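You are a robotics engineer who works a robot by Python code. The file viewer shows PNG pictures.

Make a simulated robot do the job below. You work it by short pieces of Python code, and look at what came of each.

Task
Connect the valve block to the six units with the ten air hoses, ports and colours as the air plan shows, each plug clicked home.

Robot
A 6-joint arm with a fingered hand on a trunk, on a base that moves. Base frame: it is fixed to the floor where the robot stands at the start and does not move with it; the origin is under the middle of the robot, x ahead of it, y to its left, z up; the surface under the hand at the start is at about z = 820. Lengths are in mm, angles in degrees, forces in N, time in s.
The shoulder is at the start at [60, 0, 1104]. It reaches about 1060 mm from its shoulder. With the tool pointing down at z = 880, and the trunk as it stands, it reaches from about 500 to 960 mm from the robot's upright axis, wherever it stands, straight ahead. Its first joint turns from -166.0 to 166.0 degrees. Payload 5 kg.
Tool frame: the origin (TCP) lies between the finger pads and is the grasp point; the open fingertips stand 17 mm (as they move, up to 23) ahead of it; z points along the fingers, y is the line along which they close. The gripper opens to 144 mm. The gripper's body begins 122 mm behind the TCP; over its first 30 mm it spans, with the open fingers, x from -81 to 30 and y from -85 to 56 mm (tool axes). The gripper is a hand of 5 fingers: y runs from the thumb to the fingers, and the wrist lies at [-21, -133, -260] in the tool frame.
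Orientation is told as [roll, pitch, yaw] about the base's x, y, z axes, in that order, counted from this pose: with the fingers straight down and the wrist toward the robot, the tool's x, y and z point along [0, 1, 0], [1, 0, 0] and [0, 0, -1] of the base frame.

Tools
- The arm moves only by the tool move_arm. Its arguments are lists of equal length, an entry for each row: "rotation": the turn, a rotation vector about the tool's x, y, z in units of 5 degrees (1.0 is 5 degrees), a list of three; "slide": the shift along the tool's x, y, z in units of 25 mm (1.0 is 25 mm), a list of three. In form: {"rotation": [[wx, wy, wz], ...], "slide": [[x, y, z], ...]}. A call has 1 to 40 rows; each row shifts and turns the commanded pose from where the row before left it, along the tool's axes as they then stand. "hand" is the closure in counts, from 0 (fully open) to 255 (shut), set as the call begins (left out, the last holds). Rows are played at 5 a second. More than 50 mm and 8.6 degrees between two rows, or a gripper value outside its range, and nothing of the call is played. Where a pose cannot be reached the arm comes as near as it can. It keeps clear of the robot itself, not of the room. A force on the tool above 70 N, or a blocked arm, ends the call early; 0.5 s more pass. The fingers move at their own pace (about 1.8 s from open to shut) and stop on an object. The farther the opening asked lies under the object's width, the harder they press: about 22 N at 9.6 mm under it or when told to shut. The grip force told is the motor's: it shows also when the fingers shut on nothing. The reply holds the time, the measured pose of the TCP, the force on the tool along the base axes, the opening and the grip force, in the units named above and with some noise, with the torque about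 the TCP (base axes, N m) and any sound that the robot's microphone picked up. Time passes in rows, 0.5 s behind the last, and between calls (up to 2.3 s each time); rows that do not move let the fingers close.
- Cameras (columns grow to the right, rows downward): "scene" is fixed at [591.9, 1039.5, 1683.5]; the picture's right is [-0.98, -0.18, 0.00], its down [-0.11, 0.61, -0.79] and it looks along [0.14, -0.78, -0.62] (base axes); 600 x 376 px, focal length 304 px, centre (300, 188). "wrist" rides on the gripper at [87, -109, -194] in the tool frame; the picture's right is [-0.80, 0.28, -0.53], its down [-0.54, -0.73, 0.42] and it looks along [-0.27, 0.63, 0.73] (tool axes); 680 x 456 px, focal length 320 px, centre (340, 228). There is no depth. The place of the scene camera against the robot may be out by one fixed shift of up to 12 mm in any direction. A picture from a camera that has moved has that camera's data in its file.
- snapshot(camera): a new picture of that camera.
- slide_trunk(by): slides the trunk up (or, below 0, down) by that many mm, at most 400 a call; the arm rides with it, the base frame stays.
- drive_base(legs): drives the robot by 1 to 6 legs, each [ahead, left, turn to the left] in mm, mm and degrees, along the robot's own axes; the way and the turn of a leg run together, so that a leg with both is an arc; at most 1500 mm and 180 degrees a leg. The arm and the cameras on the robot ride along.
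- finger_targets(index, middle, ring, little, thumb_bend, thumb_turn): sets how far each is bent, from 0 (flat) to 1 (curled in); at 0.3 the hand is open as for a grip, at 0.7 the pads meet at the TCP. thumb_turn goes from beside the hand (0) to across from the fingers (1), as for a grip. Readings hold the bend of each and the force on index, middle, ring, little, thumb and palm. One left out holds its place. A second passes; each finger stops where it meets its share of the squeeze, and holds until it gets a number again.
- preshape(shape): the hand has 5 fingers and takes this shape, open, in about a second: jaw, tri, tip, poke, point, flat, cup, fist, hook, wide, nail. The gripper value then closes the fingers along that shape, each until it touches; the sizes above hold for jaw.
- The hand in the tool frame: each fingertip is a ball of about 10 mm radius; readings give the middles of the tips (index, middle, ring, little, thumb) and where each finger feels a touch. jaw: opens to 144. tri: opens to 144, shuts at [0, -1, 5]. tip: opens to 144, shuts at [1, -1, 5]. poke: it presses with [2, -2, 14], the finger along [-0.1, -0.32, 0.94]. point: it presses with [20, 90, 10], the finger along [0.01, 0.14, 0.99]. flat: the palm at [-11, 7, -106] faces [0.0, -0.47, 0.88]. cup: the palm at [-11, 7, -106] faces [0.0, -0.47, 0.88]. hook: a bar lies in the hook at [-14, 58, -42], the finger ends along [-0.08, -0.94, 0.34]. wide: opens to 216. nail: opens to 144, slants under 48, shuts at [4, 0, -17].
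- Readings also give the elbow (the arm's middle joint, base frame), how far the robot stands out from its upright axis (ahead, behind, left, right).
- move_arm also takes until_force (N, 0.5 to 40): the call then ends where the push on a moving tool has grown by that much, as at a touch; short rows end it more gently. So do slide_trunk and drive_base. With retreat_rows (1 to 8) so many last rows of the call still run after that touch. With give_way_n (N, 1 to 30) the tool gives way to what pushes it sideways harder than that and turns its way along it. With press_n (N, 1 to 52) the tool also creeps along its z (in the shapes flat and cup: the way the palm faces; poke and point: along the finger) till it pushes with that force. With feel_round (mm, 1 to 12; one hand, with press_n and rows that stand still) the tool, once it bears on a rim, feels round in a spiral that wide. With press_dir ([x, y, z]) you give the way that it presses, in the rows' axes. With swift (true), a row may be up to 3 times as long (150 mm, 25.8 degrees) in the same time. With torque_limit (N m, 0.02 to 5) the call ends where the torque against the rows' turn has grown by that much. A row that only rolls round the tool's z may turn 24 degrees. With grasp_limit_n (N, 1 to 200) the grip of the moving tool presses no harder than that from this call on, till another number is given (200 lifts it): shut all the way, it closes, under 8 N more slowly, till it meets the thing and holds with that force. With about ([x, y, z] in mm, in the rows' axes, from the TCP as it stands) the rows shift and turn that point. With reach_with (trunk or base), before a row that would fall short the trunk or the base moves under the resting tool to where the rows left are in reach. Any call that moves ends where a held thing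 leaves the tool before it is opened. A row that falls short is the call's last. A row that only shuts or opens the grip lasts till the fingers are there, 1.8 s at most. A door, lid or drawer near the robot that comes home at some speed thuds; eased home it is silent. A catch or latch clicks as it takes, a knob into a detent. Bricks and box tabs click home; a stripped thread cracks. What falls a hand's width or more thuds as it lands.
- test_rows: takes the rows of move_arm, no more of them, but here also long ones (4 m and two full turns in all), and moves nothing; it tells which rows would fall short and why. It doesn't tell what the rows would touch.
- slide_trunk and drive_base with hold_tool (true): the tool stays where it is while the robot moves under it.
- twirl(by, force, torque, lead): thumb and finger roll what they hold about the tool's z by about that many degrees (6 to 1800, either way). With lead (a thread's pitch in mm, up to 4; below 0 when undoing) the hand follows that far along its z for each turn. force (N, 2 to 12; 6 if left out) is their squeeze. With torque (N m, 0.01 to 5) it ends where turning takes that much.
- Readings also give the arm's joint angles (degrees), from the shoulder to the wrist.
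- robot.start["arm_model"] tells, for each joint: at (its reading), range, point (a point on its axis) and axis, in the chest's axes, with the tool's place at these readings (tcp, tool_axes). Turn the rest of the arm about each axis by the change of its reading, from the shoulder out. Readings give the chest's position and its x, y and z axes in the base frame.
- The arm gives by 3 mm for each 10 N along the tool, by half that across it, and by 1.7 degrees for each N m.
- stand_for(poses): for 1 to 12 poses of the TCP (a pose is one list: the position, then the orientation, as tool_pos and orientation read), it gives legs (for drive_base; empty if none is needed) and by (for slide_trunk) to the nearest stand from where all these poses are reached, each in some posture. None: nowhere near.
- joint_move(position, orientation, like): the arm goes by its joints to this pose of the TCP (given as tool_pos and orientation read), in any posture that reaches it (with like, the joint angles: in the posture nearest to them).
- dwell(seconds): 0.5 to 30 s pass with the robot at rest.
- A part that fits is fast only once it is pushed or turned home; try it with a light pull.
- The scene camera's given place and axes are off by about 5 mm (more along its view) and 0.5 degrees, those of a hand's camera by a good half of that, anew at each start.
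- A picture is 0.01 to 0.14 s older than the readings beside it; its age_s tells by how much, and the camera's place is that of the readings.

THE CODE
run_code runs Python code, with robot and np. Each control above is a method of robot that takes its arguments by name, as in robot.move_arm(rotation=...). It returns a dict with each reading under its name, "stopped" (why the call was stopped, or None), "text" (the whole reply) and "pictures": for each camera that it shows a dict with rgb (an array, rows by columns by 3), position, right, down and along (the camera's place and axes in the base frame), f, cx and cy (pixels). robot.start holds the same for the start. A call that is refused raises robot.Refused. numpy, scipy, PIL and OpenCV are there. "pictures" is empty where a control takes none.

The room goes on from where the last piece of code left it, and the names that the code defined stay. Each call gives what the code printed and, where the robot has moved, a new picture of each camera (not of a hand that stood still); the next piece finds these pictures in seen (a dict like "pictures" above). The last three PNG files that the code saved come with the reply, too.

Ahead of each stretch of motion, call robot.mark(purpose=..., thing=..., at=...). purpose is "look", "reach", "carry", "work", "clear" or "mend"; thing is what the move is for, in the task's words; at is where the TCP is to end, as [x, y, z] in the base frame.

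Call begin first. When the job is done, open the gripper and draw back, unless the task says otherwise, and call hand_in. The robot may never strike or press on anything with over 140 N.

Request:
begin()

```text
The code runs in /workdir/runs/start0.
clock: 0.0
tool_pos: [449.8, -256.3, 1180.4]
orientation: [0.1, 0.0, -0.2]
force: [-0.2, 0.6, 0.1]
wrist_torque: [-0.01, 0.01, 0.0]
grip_width: 143.9
gripper_force: 0.2
shape: jaw
bend: [0.3, 0.3, 0.3, 0.3, 0.3, 0.97]
finger forces: [0.1, 0.0, 0.1, 0.0, 0.0, 0.1]
fingertips: [[8.3, 81.2, 4.6], [-16.3, 81.9, 6.1], [-38.9, 82.5, 0.7], [-60.9, 80.4, -25.4], [-0.1, -82.7, 3.6]]
joint angles: [47.3, -12.0, 0.0, 109.6, 11.7, 69.6, -77.0]
elbow: [36.0, 24.1, 1457.8]
trunk travel left (down, up): [-513.0, 77.0]
robot x, y, heading: [1.3, -1.9, 0.0]
stands out: [557.0, 319.0, 319.0, 345.0]
chest position: [0.0, -0.1, 1103.1]
chest axes: [[1.0, 0.0, -0.0003], [0.0, 1.0, 0.0001], [0.0003, -0.0001, 1.0]]
at 0 s; pictures: scene, wrist
```

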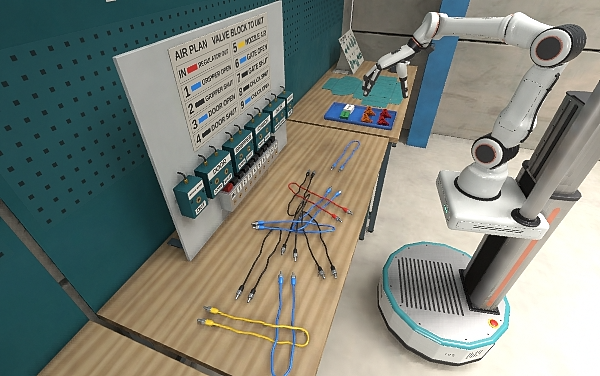

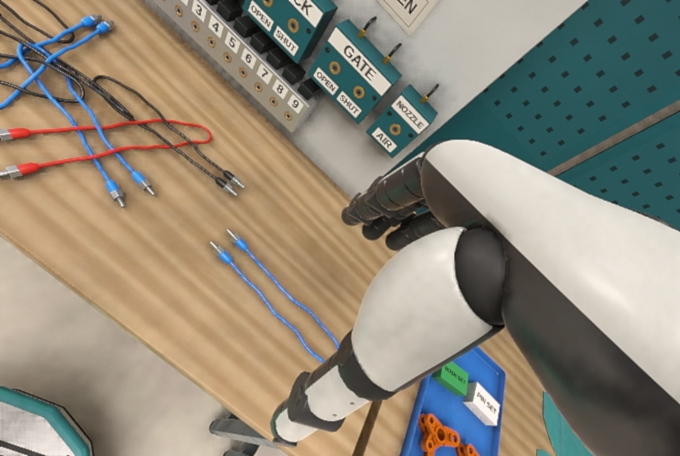

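```python
import numpy as np, cv2, os
from PIL import Image
print(robot.start.keys())
for k,v in robot.start.items():
    if k not in('pictures',): print(k,':',v)
P=robot.start['pictures']
for c in P:
    print(c,{k:v for k,v in P[c].items() if k!='rgb'})
def crop(p,box,s,name):
    im=Image.fromarray(np.asarray(p['rgb']).astype(np.uint8)).crop(box)
    im=im.resize((int(im.width*s),int(im.height*s)),Image.LANCZOS); im.save(name)
crop(P['scene'],(150,0,330,250),5,'a.png')
crop(P['scene'],(180,130,400,376),5,'b.png')
crop(P['wrist'],(0,0,460,300),3,'c.png')
print(os.getcwd())
```

```text
dict_keys(['stopped', 'text', 'clock', 'tool_pos', 'orientation', 'force', 'wrist_torque', 'grip_width', 'gripper_force', 'shape', 'bend', 'finger forces', 'fingertips', 'joint angles', 'elbow', 'trunk travel left (down, up)', 'robot x, y, heading', 'stands out', 'chest position', 'chest axes', 'pictures', 'arm_model'])
stopped : None
text : clock: 0.0
tool_pos: [449.8, -256.3, 1180.4]
orientation: [0.1, 0.0, -0.2]
force: [-0.2, 0.6, 0.1]
wrist_torque: [-0.01, 0.01, 0.0]
grip_width: 143.9
gripper_force: 0.2
shape: jaw
bend: [0.3, 0.3, 0.3, 0.3, 0.3, 0.97]
finger forces: [0.1, 0.0, 0.1, 0.0, 0.0, 0.1]
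fingertips: [[8.3, 81.2, 4.6], [-16.3, 81.9, 6.1], [-38.9, 82.5, 0.7], [-60.9, 80.4, -25.4], [-0.1, -82.7, 3.6]]
joint angles: [47.3, -12.0, 0.0, 109.6, 11.7, 69.6, -77.0]
elbow: [36.0, 24.1, 1457.8]
trunk travel left (down, up): [-513.0, 77.0]
robot x, y, heading: [1.3, -1.9, 0.0]
stands out: [557.0, 319.0, 319.0, 345.0]
chest position: [0.0, -0.1, 1103.1]
chest axes: [[1.0, 0.0, -0.0003], [0.0, 1.0, 0.0001], [0.0003, -0.0001, 1.0]]
clock : 0.0
tool_pos : [449.8, -256.3, 1180.4]
orientation : [0.1, 0.0, -0.2]
force : [-0.2, 0.6, 0.1]
wrist_torque : [-0.01, 0.01, 0.0]
grip_width : 143.9
gripper_force : 0.2
shape : jaw
bend : [0.3, 0.3, 0.3, 0.3, 0.3, 0.97]
finger forces : [0.1, 0.0, 0.1, 0.0, 0.0, 0.1]
fingertips : [[8.3, 81.2, 4.6], [-16.3, 81.9, 6.1], [-38.9, 82.5, 0.7], [-60.9, 80.4, -25.4], [-0.1, -82.7, 3.6]]
joint angles : [47.3, -12.0, 0.0, 109.6, 11.7, 69.6, -77.0]
elbow : [36.0, 24.1, 1457.8]
trunk travel left (down, up) : [-513.0, 77.0]
robot x, y, heading : [1.3, -1.9, 0.0]
stands out : [557.0, 319.0, 319.0, 345.0]
chest position : [0.0, -0.1, 1103.1]
chest axes : [[1.0, 0.0, -0.0003], [0.0, 1.0, 0.0001], [0.0003, -0.0001, 1.0]]
arm_model : {'at': [47.28, -11.98, 0.0, 109.62, 11.73, 69.63, -77.0], 'range': [[-164.0, 164.0], [-84.0, 118.0], [0.0, 0.0], [2.0, 147.0], [-164.0, 164.0], [-164.0, 164.0], [-172.0, 172.0]], 'point': [[59.7, 0.1, -171.4], [59.7, 0.2, 0.3], [44.7, 16.4, 104.1], [35.8, 26.0, 354.4], [127.6, -73.4, 375.8], [315.2, -276.5, 338.8], [357.3, -276.6, 282.9]], 'axis': [[0.0003, -0.0001, -1.0], [0.7346, 0.6785, 0.0001], [0.0, 0.0, 0.0], [0.7346, 0.6785, 0.0001], [0.6725, -0.7281, -0.1326], [0.975, 0.1939, 0.1082], [0.6018, -0.0008, -0.7987]], 'slides': [False, False, False, False, False, False, False], 'tcp': [448.5, -255.4, 78.6], 'tool_axes':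 [[0.0009, 1.0, -0.0003], [1.0, -0.0009, 0.0], [0.0, -0.0003, -1.0]]}
scene {'position': array([ 591.9, 1039.5, 1683.5]), 'right': array([-0.9842, -0.1771,  0.    ]), 'down': array([-0.1091,  0.6065, -0.7876]), 'along': array([ 0.1395, -0.7751, -0.6162]), 'f': 303.8, 'cx': 300.0, 'cy': 188.0, 'age_s': 0.065}
wrist {'position': array([ 338.6, -169. , 1377. ]), 'right': array([ 0.2825, -0.797 ,  0.534 ]), 'down': array([-0.7265, -0.5412, -0.4235]), 'along': array([ 0.6264, -0.2683, -0.7318]), 'f': 320.2, 'cx': 340.0, 'cy': 228.0, 'age_s': 0.022}
/workdir/runs/start0
at 0 s; pictures: a.png, b.png, c.png
```

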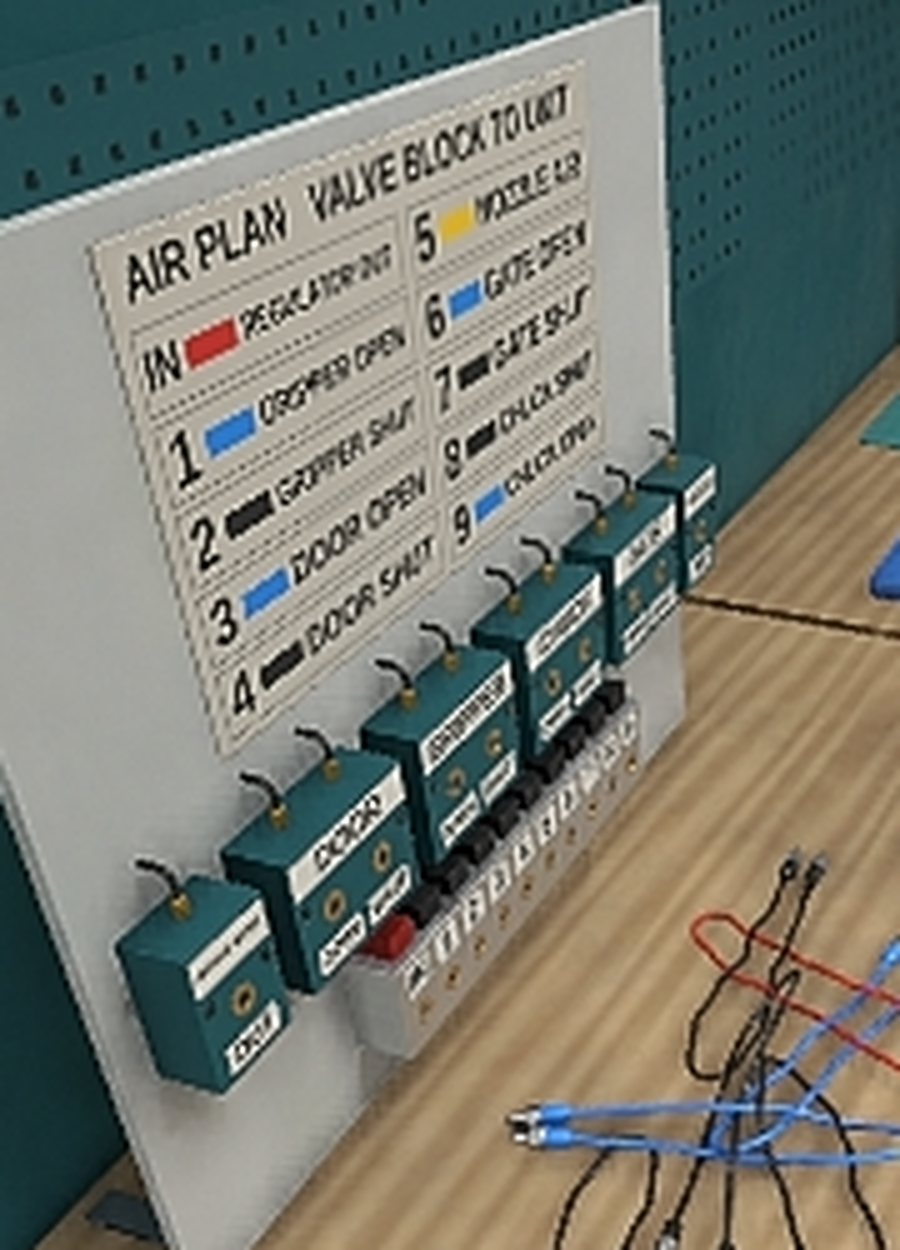

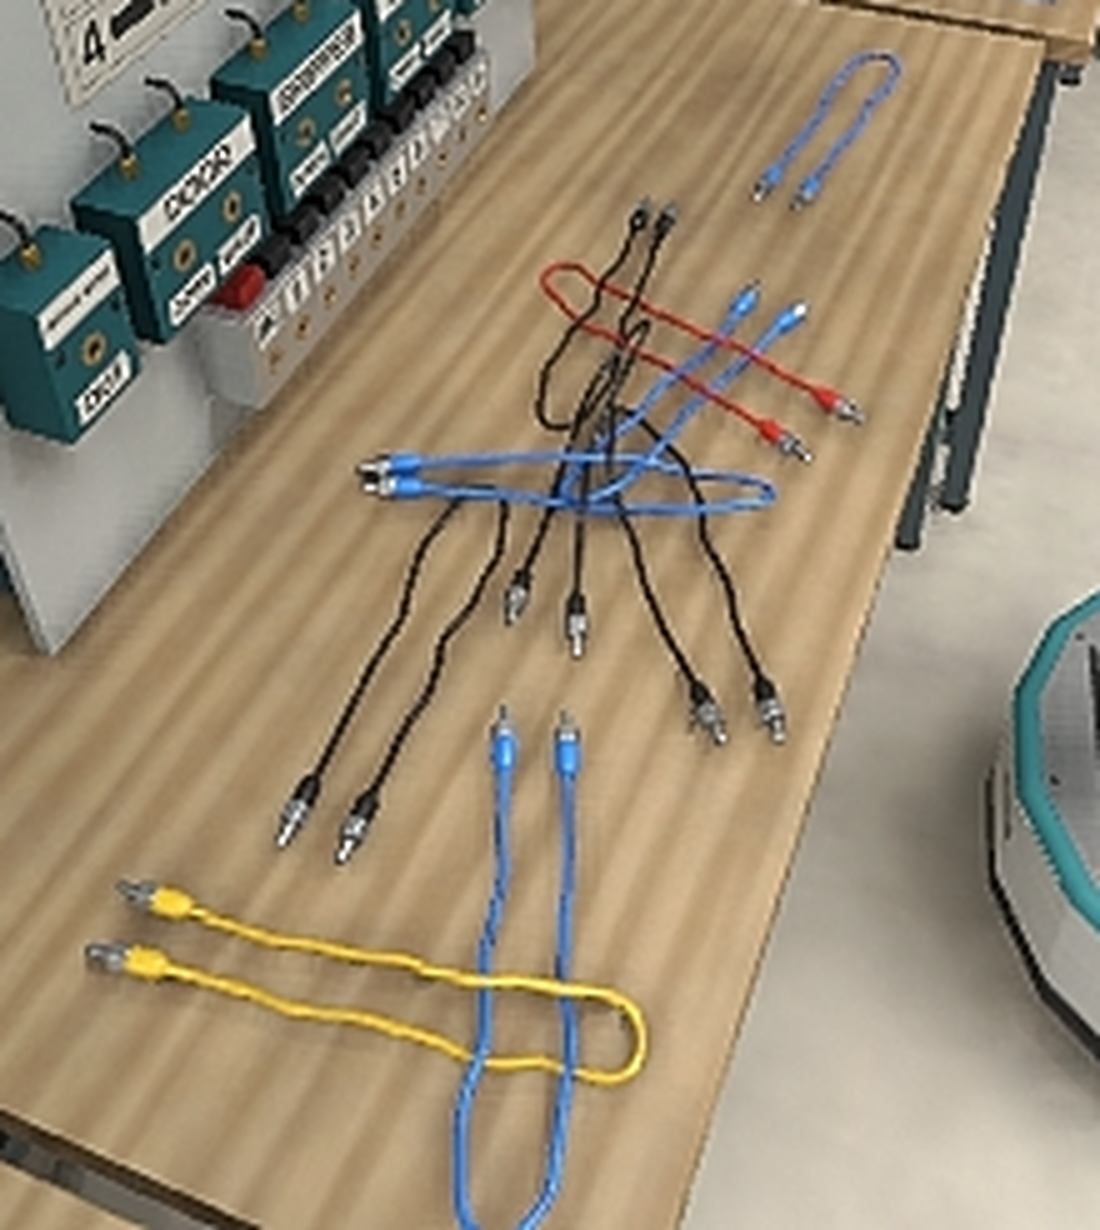

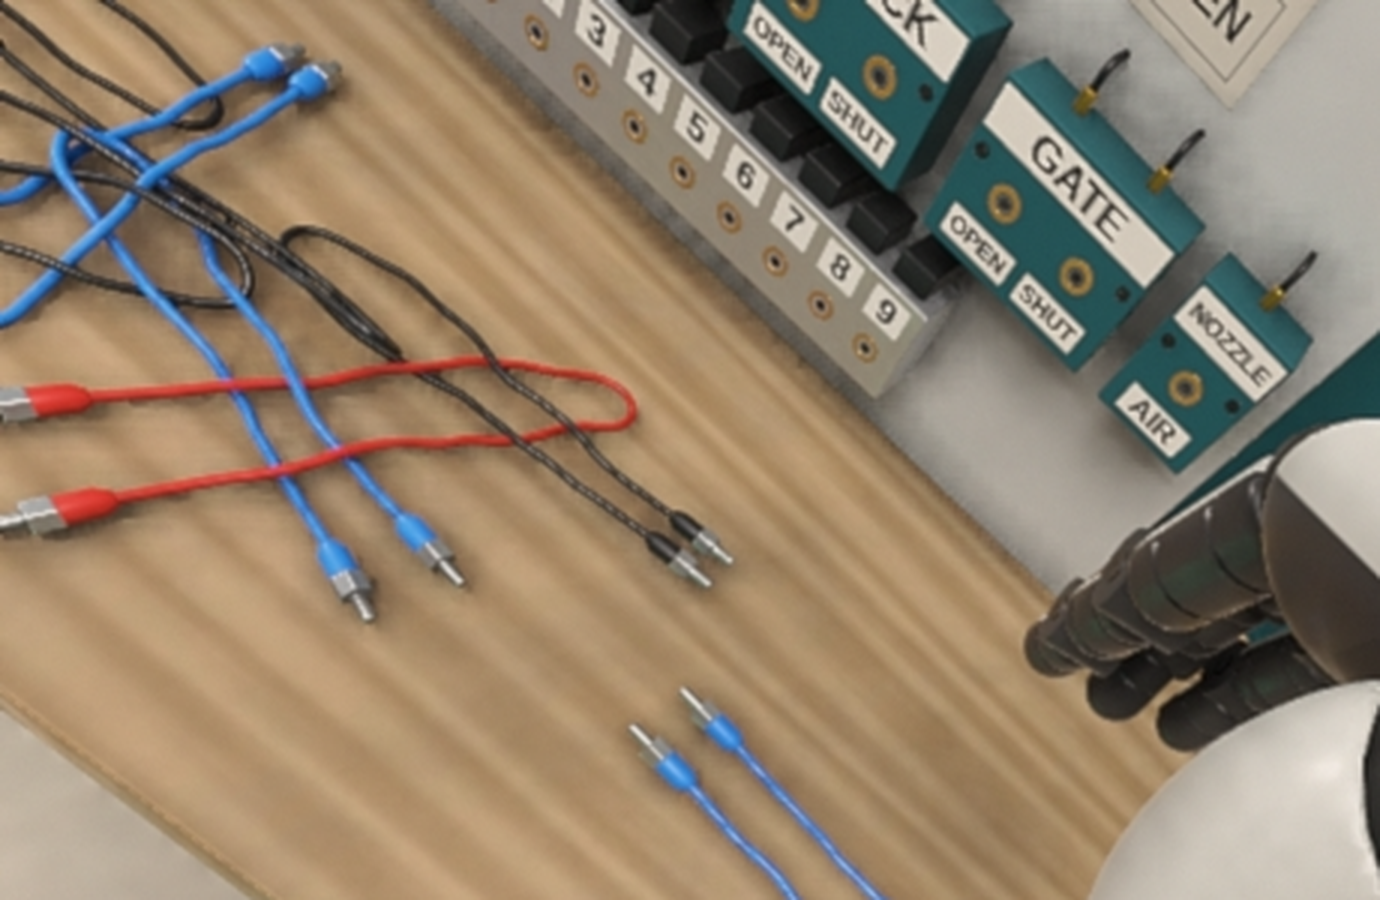

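```python
import time
def snapavg(cam,n=6):
    acc=None;ps=[]
    for i in range(n):
        r=robot.snapshot(camera=cam); p=r['pictures'][cam]; ps.append(p)
        a=np.asarray(p['rgb']).astype(float); acc=a if acc is None else acc+a
    q=dict(ps[-1]); q['rgb']=(acc/n).round().astype(np.uint8)
    for k in('position','right','down','along'): q[k]=np.mean([p[k] for p in ps],0)
    return q,r
t=time.time()
S0,r=snapavg('scene',6); print(r['text']); print(time.time()-t)
W0,r=snapavg('wrist',6); print(r['text'])
def ray(p,u,v):
    d=np.array(p['along'])+np.array(p['right'])*(u-p['cx'])/p['f']+np.array(p['down'])*(v-p['cy'])/p['f']
    return np.array(p['position']),d/np.linalg.norm(d)
def onplane(p,u,v,ax,val):
    o,d=ray(p,u,v); return o+d*(val-o[ax])/d[ax]
def tri(*obs):
    A=np.zeros((3,3));b=np.zeros(3);R=[ray(*o) for o in obs]
    for o,d in R:
        M=np.eye(3)-np.outer(d,d);A+=M;b+=M@o
    x=np.linalg.solve(A,b)
    return x,[float(np.linalg.norm(np.cross(x-o,d)).round(1)) for o,d in R]
def proj(p,X):
    d=np.asarray(X,float)-p['position']; z=d@p['along']
    return np.stack([p['cx']+p['f']*(d@p['right'])/z,p['cy']+p['f']*(d@p['down'])/z],-1)
from PIL import ImageDraw
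def crop(p,box,s,name,grid=10,pts=None):
    im=Image.fromarray(np.asarray(p['rgb']).astype(np.uint8)).crop(box)
    im=im.resize((int(im.width*s),int(im.height*s)),Image.LANCZOS)
    d=ImageDraw.Draw(im)
    if grid:
        for x in range((box[0]//grid+1)*grid,box[2],grid):
            X=(x-box[0])*s; d.line([X,0,X,6],fill=(255,255,0)); d.text((X+1,6),str(x),fill=(255,255,0))
        for y in range((box[1]//grid+1)*grid,box[3],grid):
            Y=(y-box[1])*s; d.line([0,Y,6,Y],fill=(255,255,0)); d.text((7,Y-5),str(y),fill=(255,255,0))
    if pts is not None:
        for q in pts:
            X=(q[0]-box[0])*s;Y=(q[1]-box[1])*s
            d.line([X-5,Y,X+5,Y],fill=(255,0,255));d.line([X,Y-5,X,Y+5],fill=(255,0,255))
    im.save(name)
crop(S0,(170,80,310,225),8,'a.png')
crop(S0,(230,130,390,300),7,'b.png')
crop(W0,(150,0,450,170),5,'c.png')
```

```text
taken
3.7228307723999023
taken
at 0 s; pictures: a.png, b.png, c.png
```

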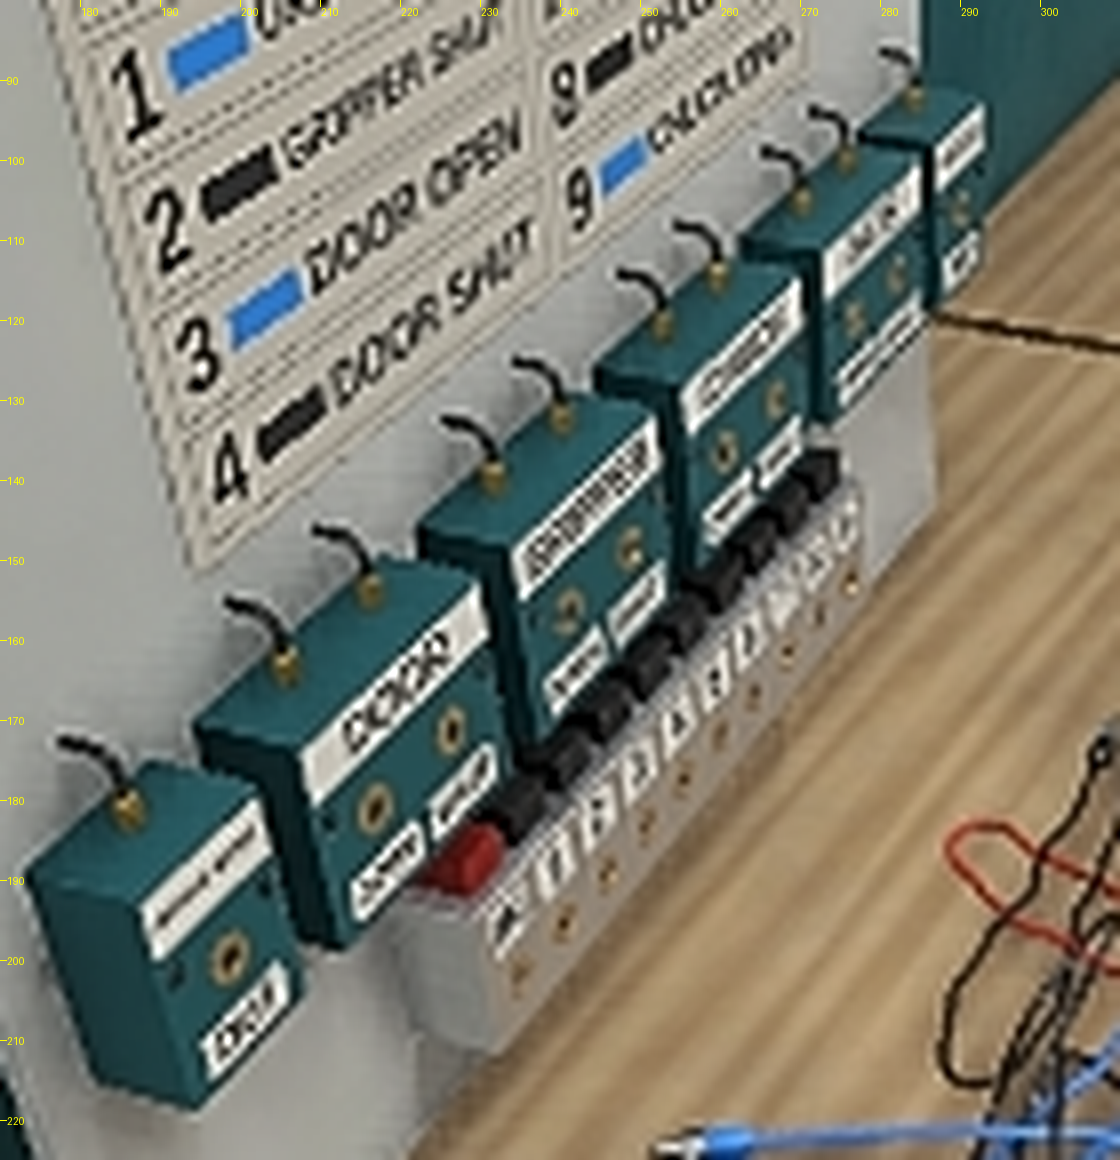

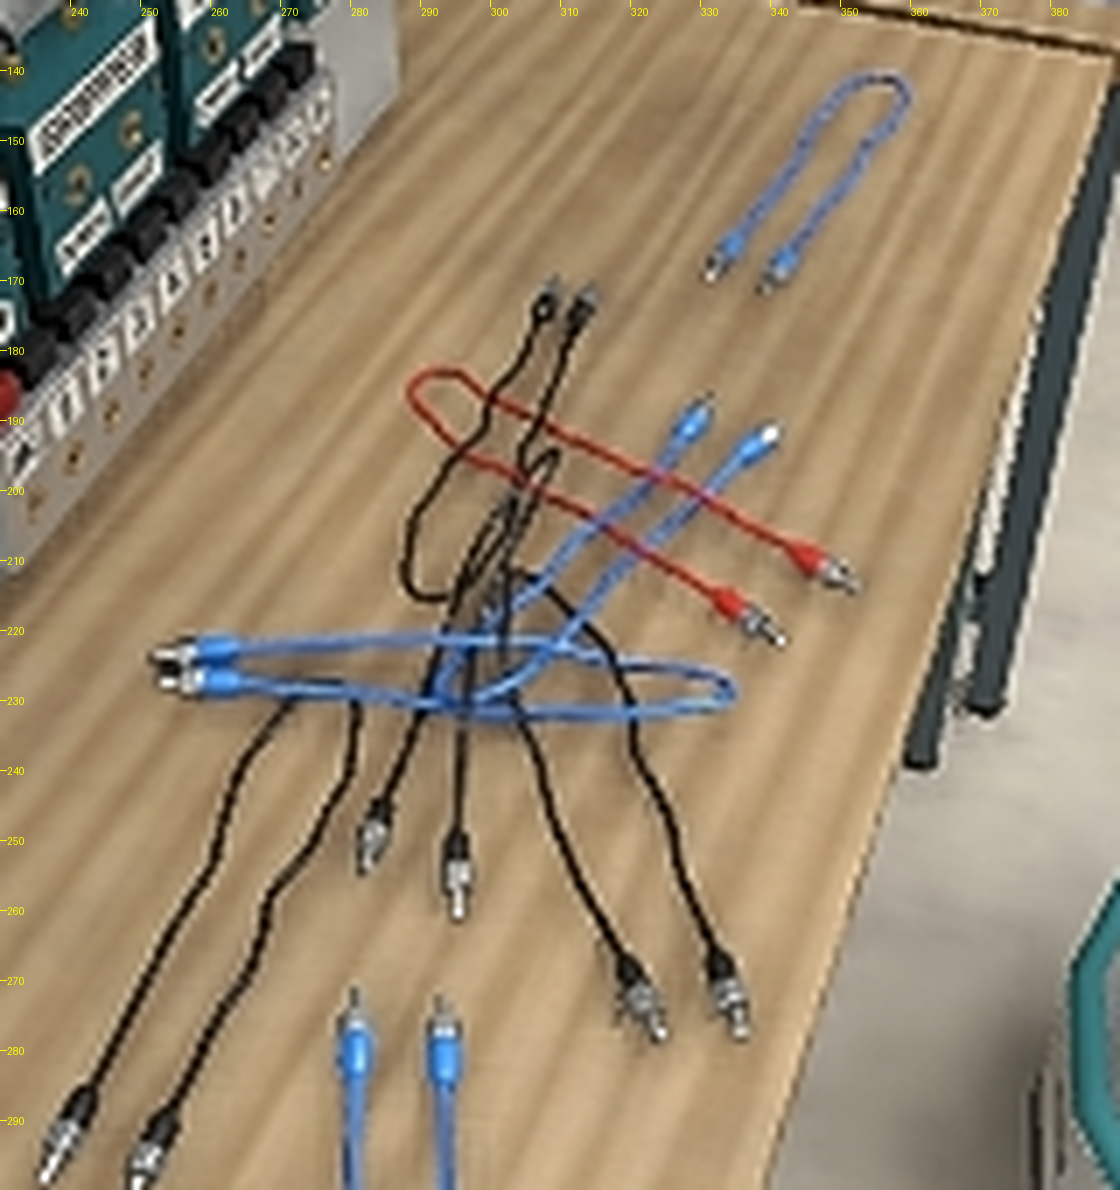

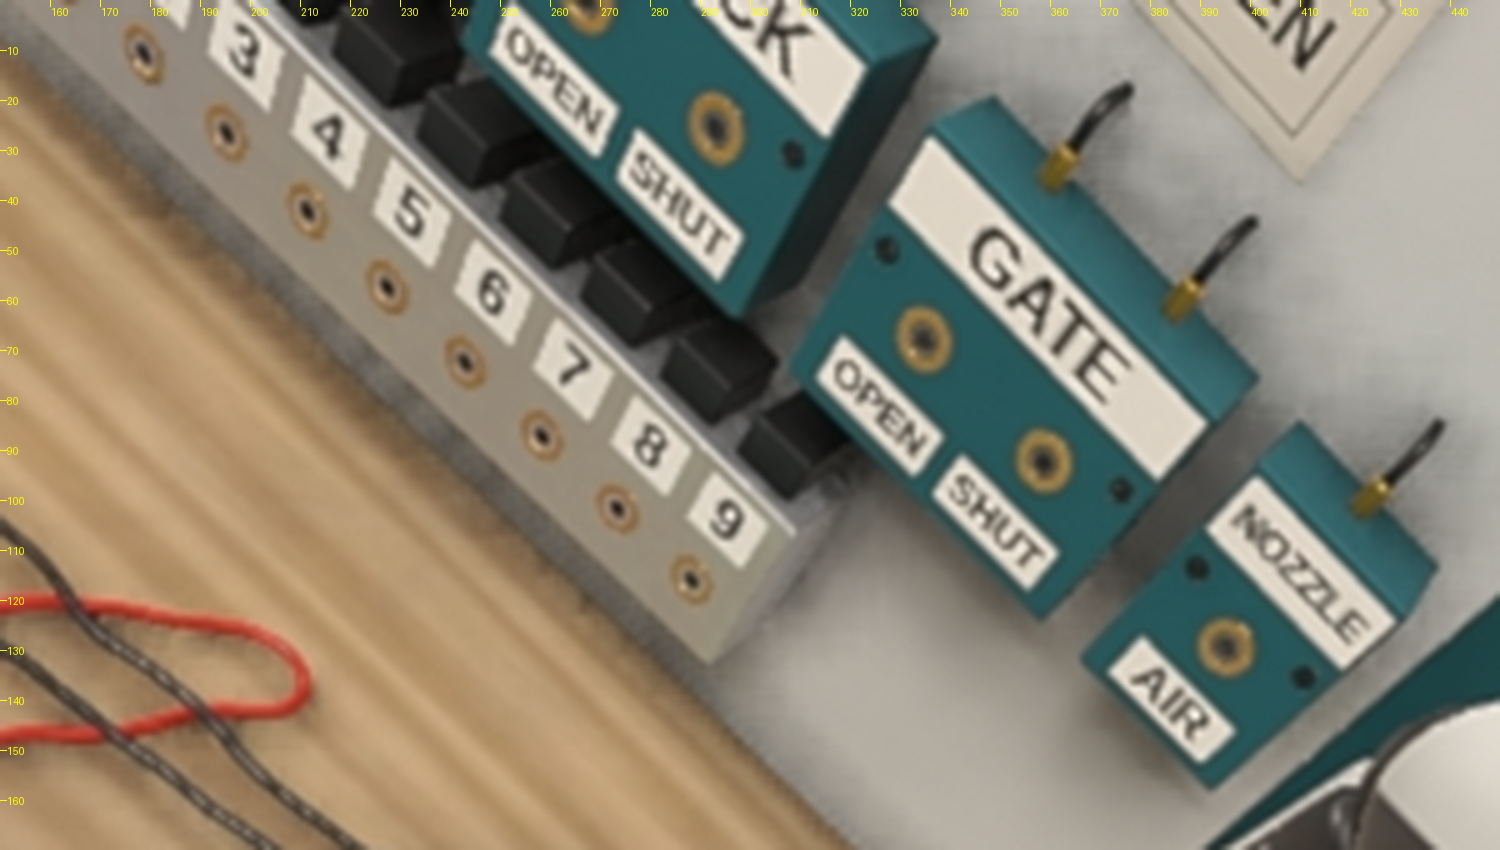

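```python
sc={'v2':(170+607/8,80+873/8),'v3':(170+646/8,80+825/8),'v4':(170+684/8,80+778/8),'v5':(170+720/8,80+736/8),'v6':(170+754/8,80+696/8),'v7':(170+788/8,80+655/8),'v8':(170+821/8,80+617/8),'v9':(170+851/8,80+583/8),
'chS':(170+776/8,80+399/8),'gaO':(170+856/8,80+320/8),'gaS':(170+897/8,80+275/8),'noz':(170+961/8,80+208/8),
'vIN':(170+520/8,80+976/8),'v1':(170+563/8,80+924/8),'reg':(170+229/8,80+957/8),'doO':(170+375/8,80+809/8),'doS':(170+452/8,80+730/8),'grO':(170+569/8,80+611/8),'grS':(170+631/8,80+549/8),'chO':(170+725/8,80+452/8)}
wr={'v2':(143,53),'v3':(227,132),'v4':(307,210),'v5':(387,286),'v6':(465,362),'v7':(542,435),'v8':(617,508),'v9':(692,580),'chS':(716,129),'gaO':(923,340),'gaS':(1043,461),'noz':(1226,648)}
wr={k:(150+a/5,b/5) for k,(a,b) in wr.items()}
for k in wr:
    x,e=tri((S0,*sc[k]),(W0,*wr[k])); print(k,x.round(1),e)
print()
for k in sc: print(k,onplane(S0,*sc[k],0,830).round(0))
print()
pl={'b1tip':((230+710/7,130+277/7),(682/3,688/3)),'b2tip':((230+762/7,130+292/7),(630/3,727/3)),'red':((230+805/7,130+557/7),(85/3,503/3)),'red2':((230+730/7,130+603/7),(62/3,398/3)),'bl':((230+222/7,130+650/7),(313/3,82/3))}
for k,(a,b) in pl.items():
    x,e=tri((S0,*a),(W0,*b)); print(k,x.round(1),e)
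# top-down rectification
def topdown(p,z,x0,x1,y0,y1,s):
    xs=np.arange(x1,x0,-1/s); ys=np.arange(y1,y0,-1/s)
    Y,X=np.meshgrid(ys,xs); Pn=np.stack([X,Y,np.full_like(X,z)],-1)
    uv=proj(p,Pn).astype(np.float32)-0.5
    im=cv2.remap(np.asarray(p['rgb']).astype(np.uint8),uv[...,0],uv[...,1],cv2.INTER_CUBIC)
    im=Image.fromarray(im); d=ImageDraw.Draw(im)
    g=50 if (y1-y0)>250 else 10
    for x in range(int(np.ceil(x0/g)*g),int(x1),g):
        d.line([0,(x1-x)*s,8,(x1-x)*s],fill=(255,255,0)); d.text((9,(x1-x)*s-5),str(x),fill=(255,255,0))
    for y in range(int(np.ceil(y0/g)*g),int(y1),g):
        d.line([(y1-y)*s,0,(y1-y)*s,8],fill=(255,255,0)); d.text(((y1-y)*s+1,9),str(y),fill=(255,255,0))
    return im
topdown(S0,825,380,1000,-550,850,1.1).save('a.png')
topdown(W0,825,380,1000,-550,850,1.1).save('b.png')
```

```text
v2 [965.8 146.8 929.6] [8.9, 8.9]
v3 [958.5 105.9 929.8] [9.1, 9.1]
v4 [950.2  65.2 930.5] [9.8, 9.8]
v5 [942.6  24.7 930.4] [9.6, 9.6]
v6 [935.2 -15.9 929.7] [9.8, 9.8]
v7 [926.7 -56.8 930.9] [10.1, 10.1]
v8 [917.9 -97.5 931.3] [10.2, 10.2]
v9 [ 910.6 -138.4  930.3] [9.9, 9.9]
chS [ 926.6  -66.  1082.8] [10.6, 10.6]
gaO [ 907.3 -163.3 1083.2] [10.9, 10.9]
gaS [ 897.3 -221.9 1083.5] [11.7, 11.7]
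noz [ 879.1 -315.3 1084.7] [13.0, 13.0]

v2 [ 830.  478. 1215.]
v3 [ 830.  441. 1206.]
v4 [ 830.  401. 1196.]
v5 [ 830.  361. 1186.]
v6 [ 830.  318. 1175.]
v7 [ 830.  272. 1163.]
v8 [ 830.  223. 1150.]
v9 [ 830.  174. 1137.]
chS [ 830.  263. 1269.]
gaO [ 830.  143. 1244.]
gaS [ 830.   70. 1231.]
noz [ 830.  -66. 1205.]
vIN [ 830.  550. 1233.]
v1 [ 830.  516. 1225.]
reg [ 830.  684. 1352.]
doO [ 830.  611. 1337.]
doS [ 830.  564. 1328.]
grO [ 830.  479. 1311.]
grS [ 830.  425. 1300.]
chO [ 830.  327. 1281.]

b1tip [ 648.2 -166.   851.6] [9.8, 9.8]
b2tip [ 610.6 -154.9  851.2] [10.8, 10.8]
red [566.8 104.  850.3] [8.3, 8.3]
red2 [607.  149.3 849.1] [7.7, 7.7]
bl [883.5 236.3 848.2] [5.3, 5.3]
at 0 s; pictures: a.png, b.png
```

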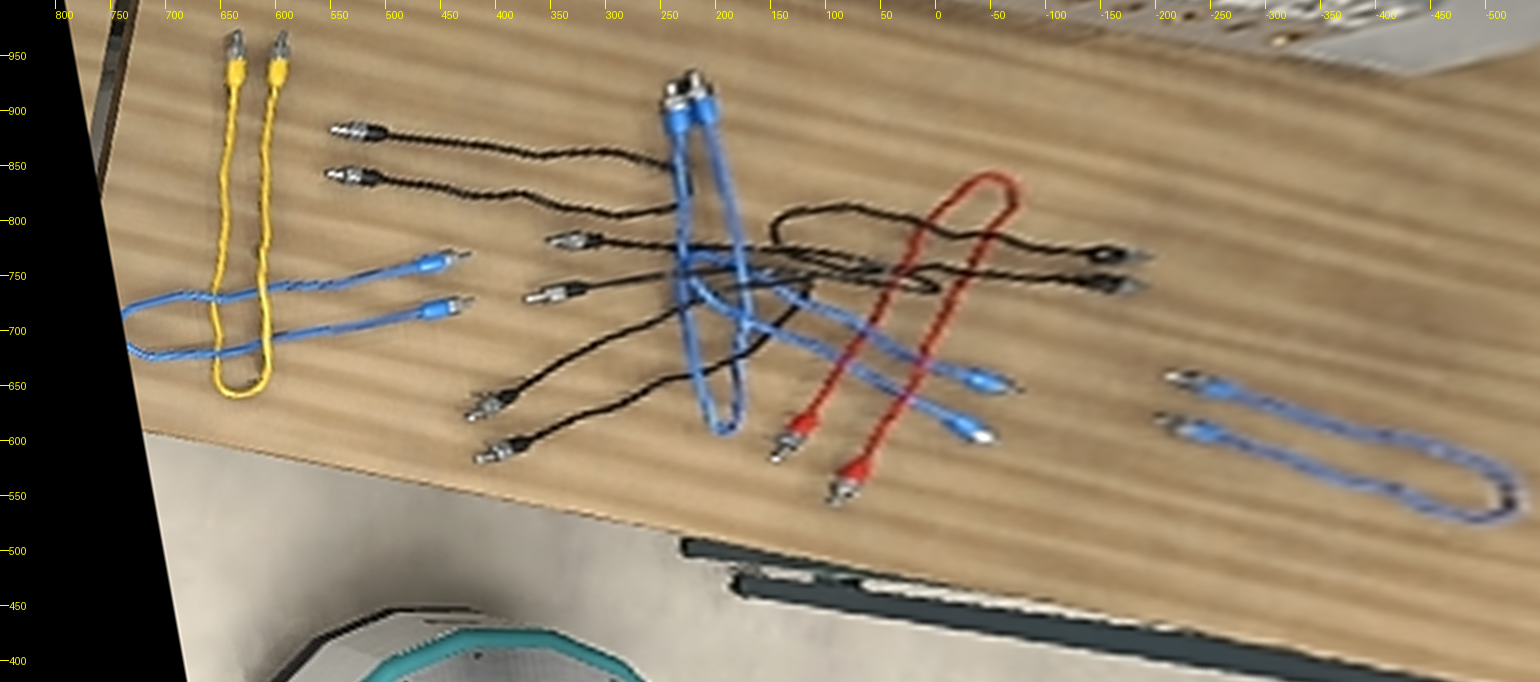

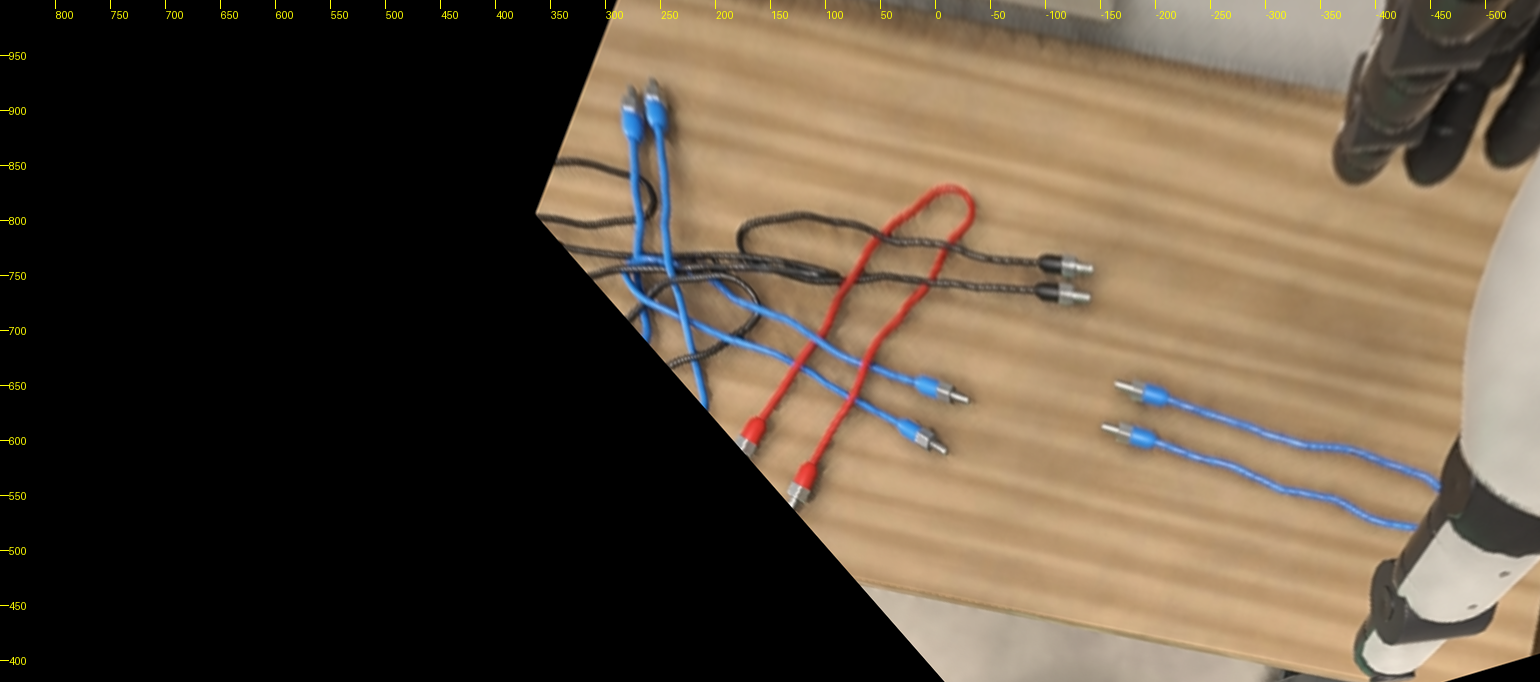

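```python
from scipy.spatial.transform import Rotation as Rot, Slerp
from scipy.optimize import least_squares
np.set_printoptions(suppress=True,precision=2,linewidth=160)
R0=np.array([[0,1,0],[1,0,0],[0,0,-1.]]).T
def o2R(o): return Rot.from_euler('xyz',o,degrees=True).as_matrix()@R0
def R2o(R): return Rot.from_matrix(R@R0.T).as_euler('xyz',degrees=True)
def unit(v): v=np.asarray(v,float); return v/np.linalg.norm(v)
AM=robot.start['arm_model']
def fk(q,full=False):
    R=np.eye(3);t=np.zeros(3);pts=[]
    for i in range(7):
        p=np.array(AM['point'][i]);a=np.array(AM['axis'][i])
        pts.append(R@p+t)
        if np.linalg.norm(a)<.5: continue
        Ri=Rot.from_rotvec(unit(a)*np.radians(q[i]-AM['at'][i])).as_matrix()
        t=t+R@(p-Ri@p);R=R@Ri
    P=R@np.array(AM['tcp'])+t; Rt=R@np.array(AM['tool_axes']).T
    return (P,Rt,np.array(pts)) if full else (P,Rt)
print(fk([0,0,0,0,0,0,0],True))
last=robot.start
LOG=[]
def show(r,keys=('stopped','clock','tool_pos','orientation','force','wrist_torque','grip_width','gripper_force','finger forces','joint angles')):
    print(' | '.join(f"{k}: {r.get(k)}" for k in keys))
robot.mark(purpose='reach',thing='blue hose plug',at=[640,-195,835])
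r=robot.preshape(shape='tip'); last=r; print(r['text'])
```

```text
(array([ 109.38,   21.67, 1052.22]), array([[-0. , -0.8,  0.6],
       [ 1. ,  0. ,  0. ],
       [-0. ,  0.6,  0.8]]), array([[  59.7 ,    0.1 , -171.4 ],
       [  59.62,    0.21,    0.3 ],
       [  59.57,    0.21,  106.42],
       [  98.71,    0.25,  353.99],
       [  59.51,    0.26,  485.25],
       [  59.42,    0.31,  764.2 ],
       [  59.35,    0.29,  834.18]]))
clock: 0.9
tool_pos: [449.6, -256.3, 1180.7]
orientation: [0.1, 0.0, -0.2]
force: [-0.5, -0.3, -0.5]
wrist_torque: [-0.01, 0.03, -0.02]
grip_width: 139.9
gripper_force: 0.0
shape: tip
bend: [0.32, 0.9, 0.94, 0.93, 0.31, 0.97]
finger forces: [0.1, 0.1, 0.0, 0.1, 0.1, 0.0]
fingertips: [[1.0, 75.4, 5.6], [-12.9, -5.3, -59.7], [-36.7, -10.3, -74.3], [-51.6, -13.7, -79.6], [-0.1, -82.7, 3.6]]
joint angles: [47.3, -12.1, 0.0, 109.7, 11.7, 69.6, -76.9]
elbow: [36.0, 24.1, 1457.8]
trunk travel left (down, up): [-513.0, 77.0]
robot x, y, heading: [1.3, -1.9, 0.0]
stands out: [538.0, 319.0, 319.0, 344.0]
chest position: [-0.1, -0.1, 1103.1]
chest axes: [[1.0, 0.0, -0.0002], [0.0, 1.0, 0.0001], [0.0002, -0.0001, 1.0]]
at 1 s; pictures: scene, wrist
```

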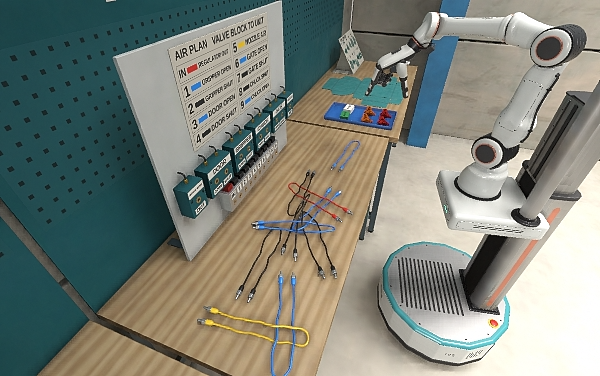

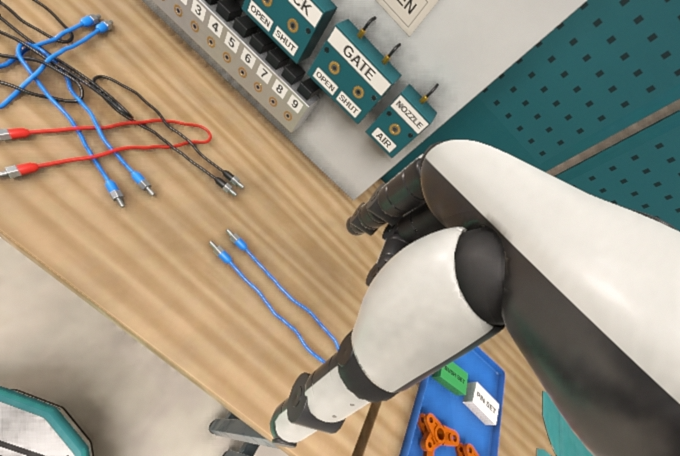

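```python
def cur():
    return np.array(last['tool_pos'],float),o2R(last['orientation'])
def gripR(p,a=35,roll=0,sgn=1):
    # plug direction p lies along (sgn*cos a,0,sin a) of the tool; roll about p
    p=unit(p); d=np.array([0,0,-1.]); d=unit(d-p*(d@p))
    d=Rot.from_rotvec(p*np.radians(roll)).apply(d)
    c,s=np.cos(np.radians(a)),np.sin(np.radians(a))
    x=sgn*(p*c-d*s); z=p*s+d*c
    return np.array([x,np.cross(z,x),z]).T
def poses2rows(P0,Ra,poses):
    rot=[];sl=[];P=P0;R=Ra
    for Pn,Rn in poses:
        sl.append((R.T@(Pn-P)/25).tolist()); rot.append((Rot.from_matrix(R.T@Rn).as_rotvec(degrees=True)/5).tolist()); P,R=Pn,Rn
    return rot,sl
def path(wps,step=42,astep=7.5,blend=25,ease=True,start=None):
    P,R=start if start is not None else cur()
    dense=[(P,Rot.from_matrix(R))]
    for Pn,Rn in wps:
        Pn=np.asarray(Pn,float); Rn=Rot.from_matrix(Rn if Rn is not None else dense[-1][1].as_matrix())
        Pa,Ra=dense[-1]; rv=(Ra.inv()*Rn).as_rotvec()
        c=max(np.linalg.norm(Pn-Pa)/step,np.degrees(np.linalg.norm(rv))/astep)
        n=max(1,int(np.ceil(c*20)))
        for i in range(1,n+1): dense.append((Pa+(Pn-Pa)*i/n,Ra*Rot.from_rotvec(rv*i/n)))
    Ps=np.array([d[0] for d in dense]); Q=np.array([d[1].as_quat() for d in dense])
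    for i in range(1,len(Q)):
        if Q[i]@Q[i-1]<0: Q[i]*=-1
    if blend and len(wps)>1:
        N=len(Ps); Ps2=Ps.copy();Q2=Q.copy()
        for i in range(N):
            w=min(blend,i,N-1-i); Ps2[i]=Ps[i-w:i+w+1].mean(0); Q2[i]=unit(Q[i-w:i+w+1].mean(0))
        Ps,Q=Ps2,Q2
    RR=Rot.from_quat(Q)
    ds=np.maximum(np.linalg.norm(np.diff(Ps,axis=0),axis=1)/step,np.degrees((RR[:-1].inv()*RR[1:]).magnitude())/astep)
    s=np.concatenate([[0],np.cumsum(ds+1e-9)]); L=s[-1]
    if ease and L>1.5:
        n=int(np.ceil(L+1.0)); w=np.ones(n); w[0]=.55; w[-1]=.45
    else: n=max(1,int(np.ceil(L-1e-6))); w=np.ones(n)
    ts=np.cumsum(w)/w.sum()*L; ts[-1]=L
    sl=Slerp(s,RR)
    return [(np.array([np.interp(t,s,Ps[:,k]) for k in range(3)]),sl(min(t,L)).as_matrix()) for t in ts]
VIEWS=[]
def do(r):
    global last
    last=r; LOG.append({k:v for k,v in r.items() if k!='pictures'}); return r
def go(wps,step=42,astep=7.5,blend=12,ease=True,still=0,check=True,quiet=False,**kw):
    P,R=cur(); ps=path(wps,step,astep,blend,ease)
    rot,sl=poses2rows(P,R,ps); rot+= [[0,0,0]]*still; sl+=[[0,0,0]]*still
    assert len(rot)<=40,len(rot)
    r=do(robot.move_arm(rotation=rot,slide=sl,**kw))
    if not quiet: show(r)
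    ex=extra(r)
    if ex: print('   >>',ex)
    return r
STD=('clock','tool_pos','orientation','force','wrist_torque','grip_width','gripper_force','shape','bend','finger forces','fingertips','joint angles','elbow','trunk travel left (down, up)','robot x, y, heading','stands out','chest position','chest axes')
def extra(r): return ' ; '.join(l for l in r['text'].split('\n') if l.split(':')[0] not in STD)
def test(wps,**kw):
    P,R=cur(); rot,sl=poses2rows(P,R,path(wps,**kw)); t=robot.test_rows(rotation=rot,slide=sl); return t['text']
p=unit([0.24,0.97,0]); Rg=gripR(p)
tgt=np.array([643,-200,905.])
print(test([(tgt,Rg)]))
r=go([(tgt,Rg)],hand=190); print(r['text'])
W1,_=snapavg('wrist',5); S1,_=snapavg('scene',4)
crop(W1,(0,0,680,456),2.2,'a.png',grid=20)
crop(S1,(300,60,460,200),7,'b.png')
```

```text
every row is in reach
fingertips at the last pose, as now bent (base frame): [[717.0, -213.0, 902.0], [627.0, -242.0, 948.0], [615.0, -269.0, 947.0], [608.0, -283.0, 943.0], [562.0, -178.0, 904.0]]
stopped: None | clock: 3.5 | tool_pos: [644.1, -198.3, 905.8] | orientation: [34.8, 0.2, -13.8] | force: [0.0, 0.6, 0.0] | wrist_torque: [-0.07, 0.01, -0.01] | grip_width: 36.0 | gripper_force: 0.0 | finger forces: [0.0, 0.0, 0.0, 0.1, 0.1, 0.0] | joint angles: [38.3, 32.1, 0.0, 105.2, 61.1, 50.7, -83.9]
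   >> joints allow a turn about the tool's z of: [30.0, -90.0]
clock: 3.5
tool_pos: [644.1, -198.3, 905.8]
orientation: [34.8, 0.2, -13.8]
force: [0.0, 0.6, 0.0]
wrist_torque: [-0.07, 0.01, -0.01]
grip_width: 36.0
gripper_force: 0.0
shape: tip
bend: [0.59, 0.93, 0.95, 0.96, 0.6, 1.0]
finger forces: [0.0, 0.0, 0.0, 0.1, 0.1, 0.0]
fingertips: [[-0.1, 27.7, 6.7], [-11.8, -4.8, -66.8], [-34.8, -10.4, -79.3], [-52.3, -10.7, -87.6], [-0.1, -30.4, 4.4]]
joint angles: [38.3, 32.1, 0.0, 105.2, 61.1, 50.7, -83.9]
elbow: [235.7, -135.8, 1383.6]
joints allow a turn about the tool's z of: [30.0, -90.0]
trunk travel left (down, up): [-513.0, 77.0]
robot x, y, heading: [1.3, -1.9, 0.0]
stands out: [705.0, 319.0, 319.0, 393.0]
chest position: [1.5, -0.4, 1105.0]
chest axes: [[1.0, 0.0, -0.001], [0.0, 1.0, 0.0005], [0.001, -0.0005, 1.0]]
at 4 s; pictures: scene, wrist, a.png, b.png
```

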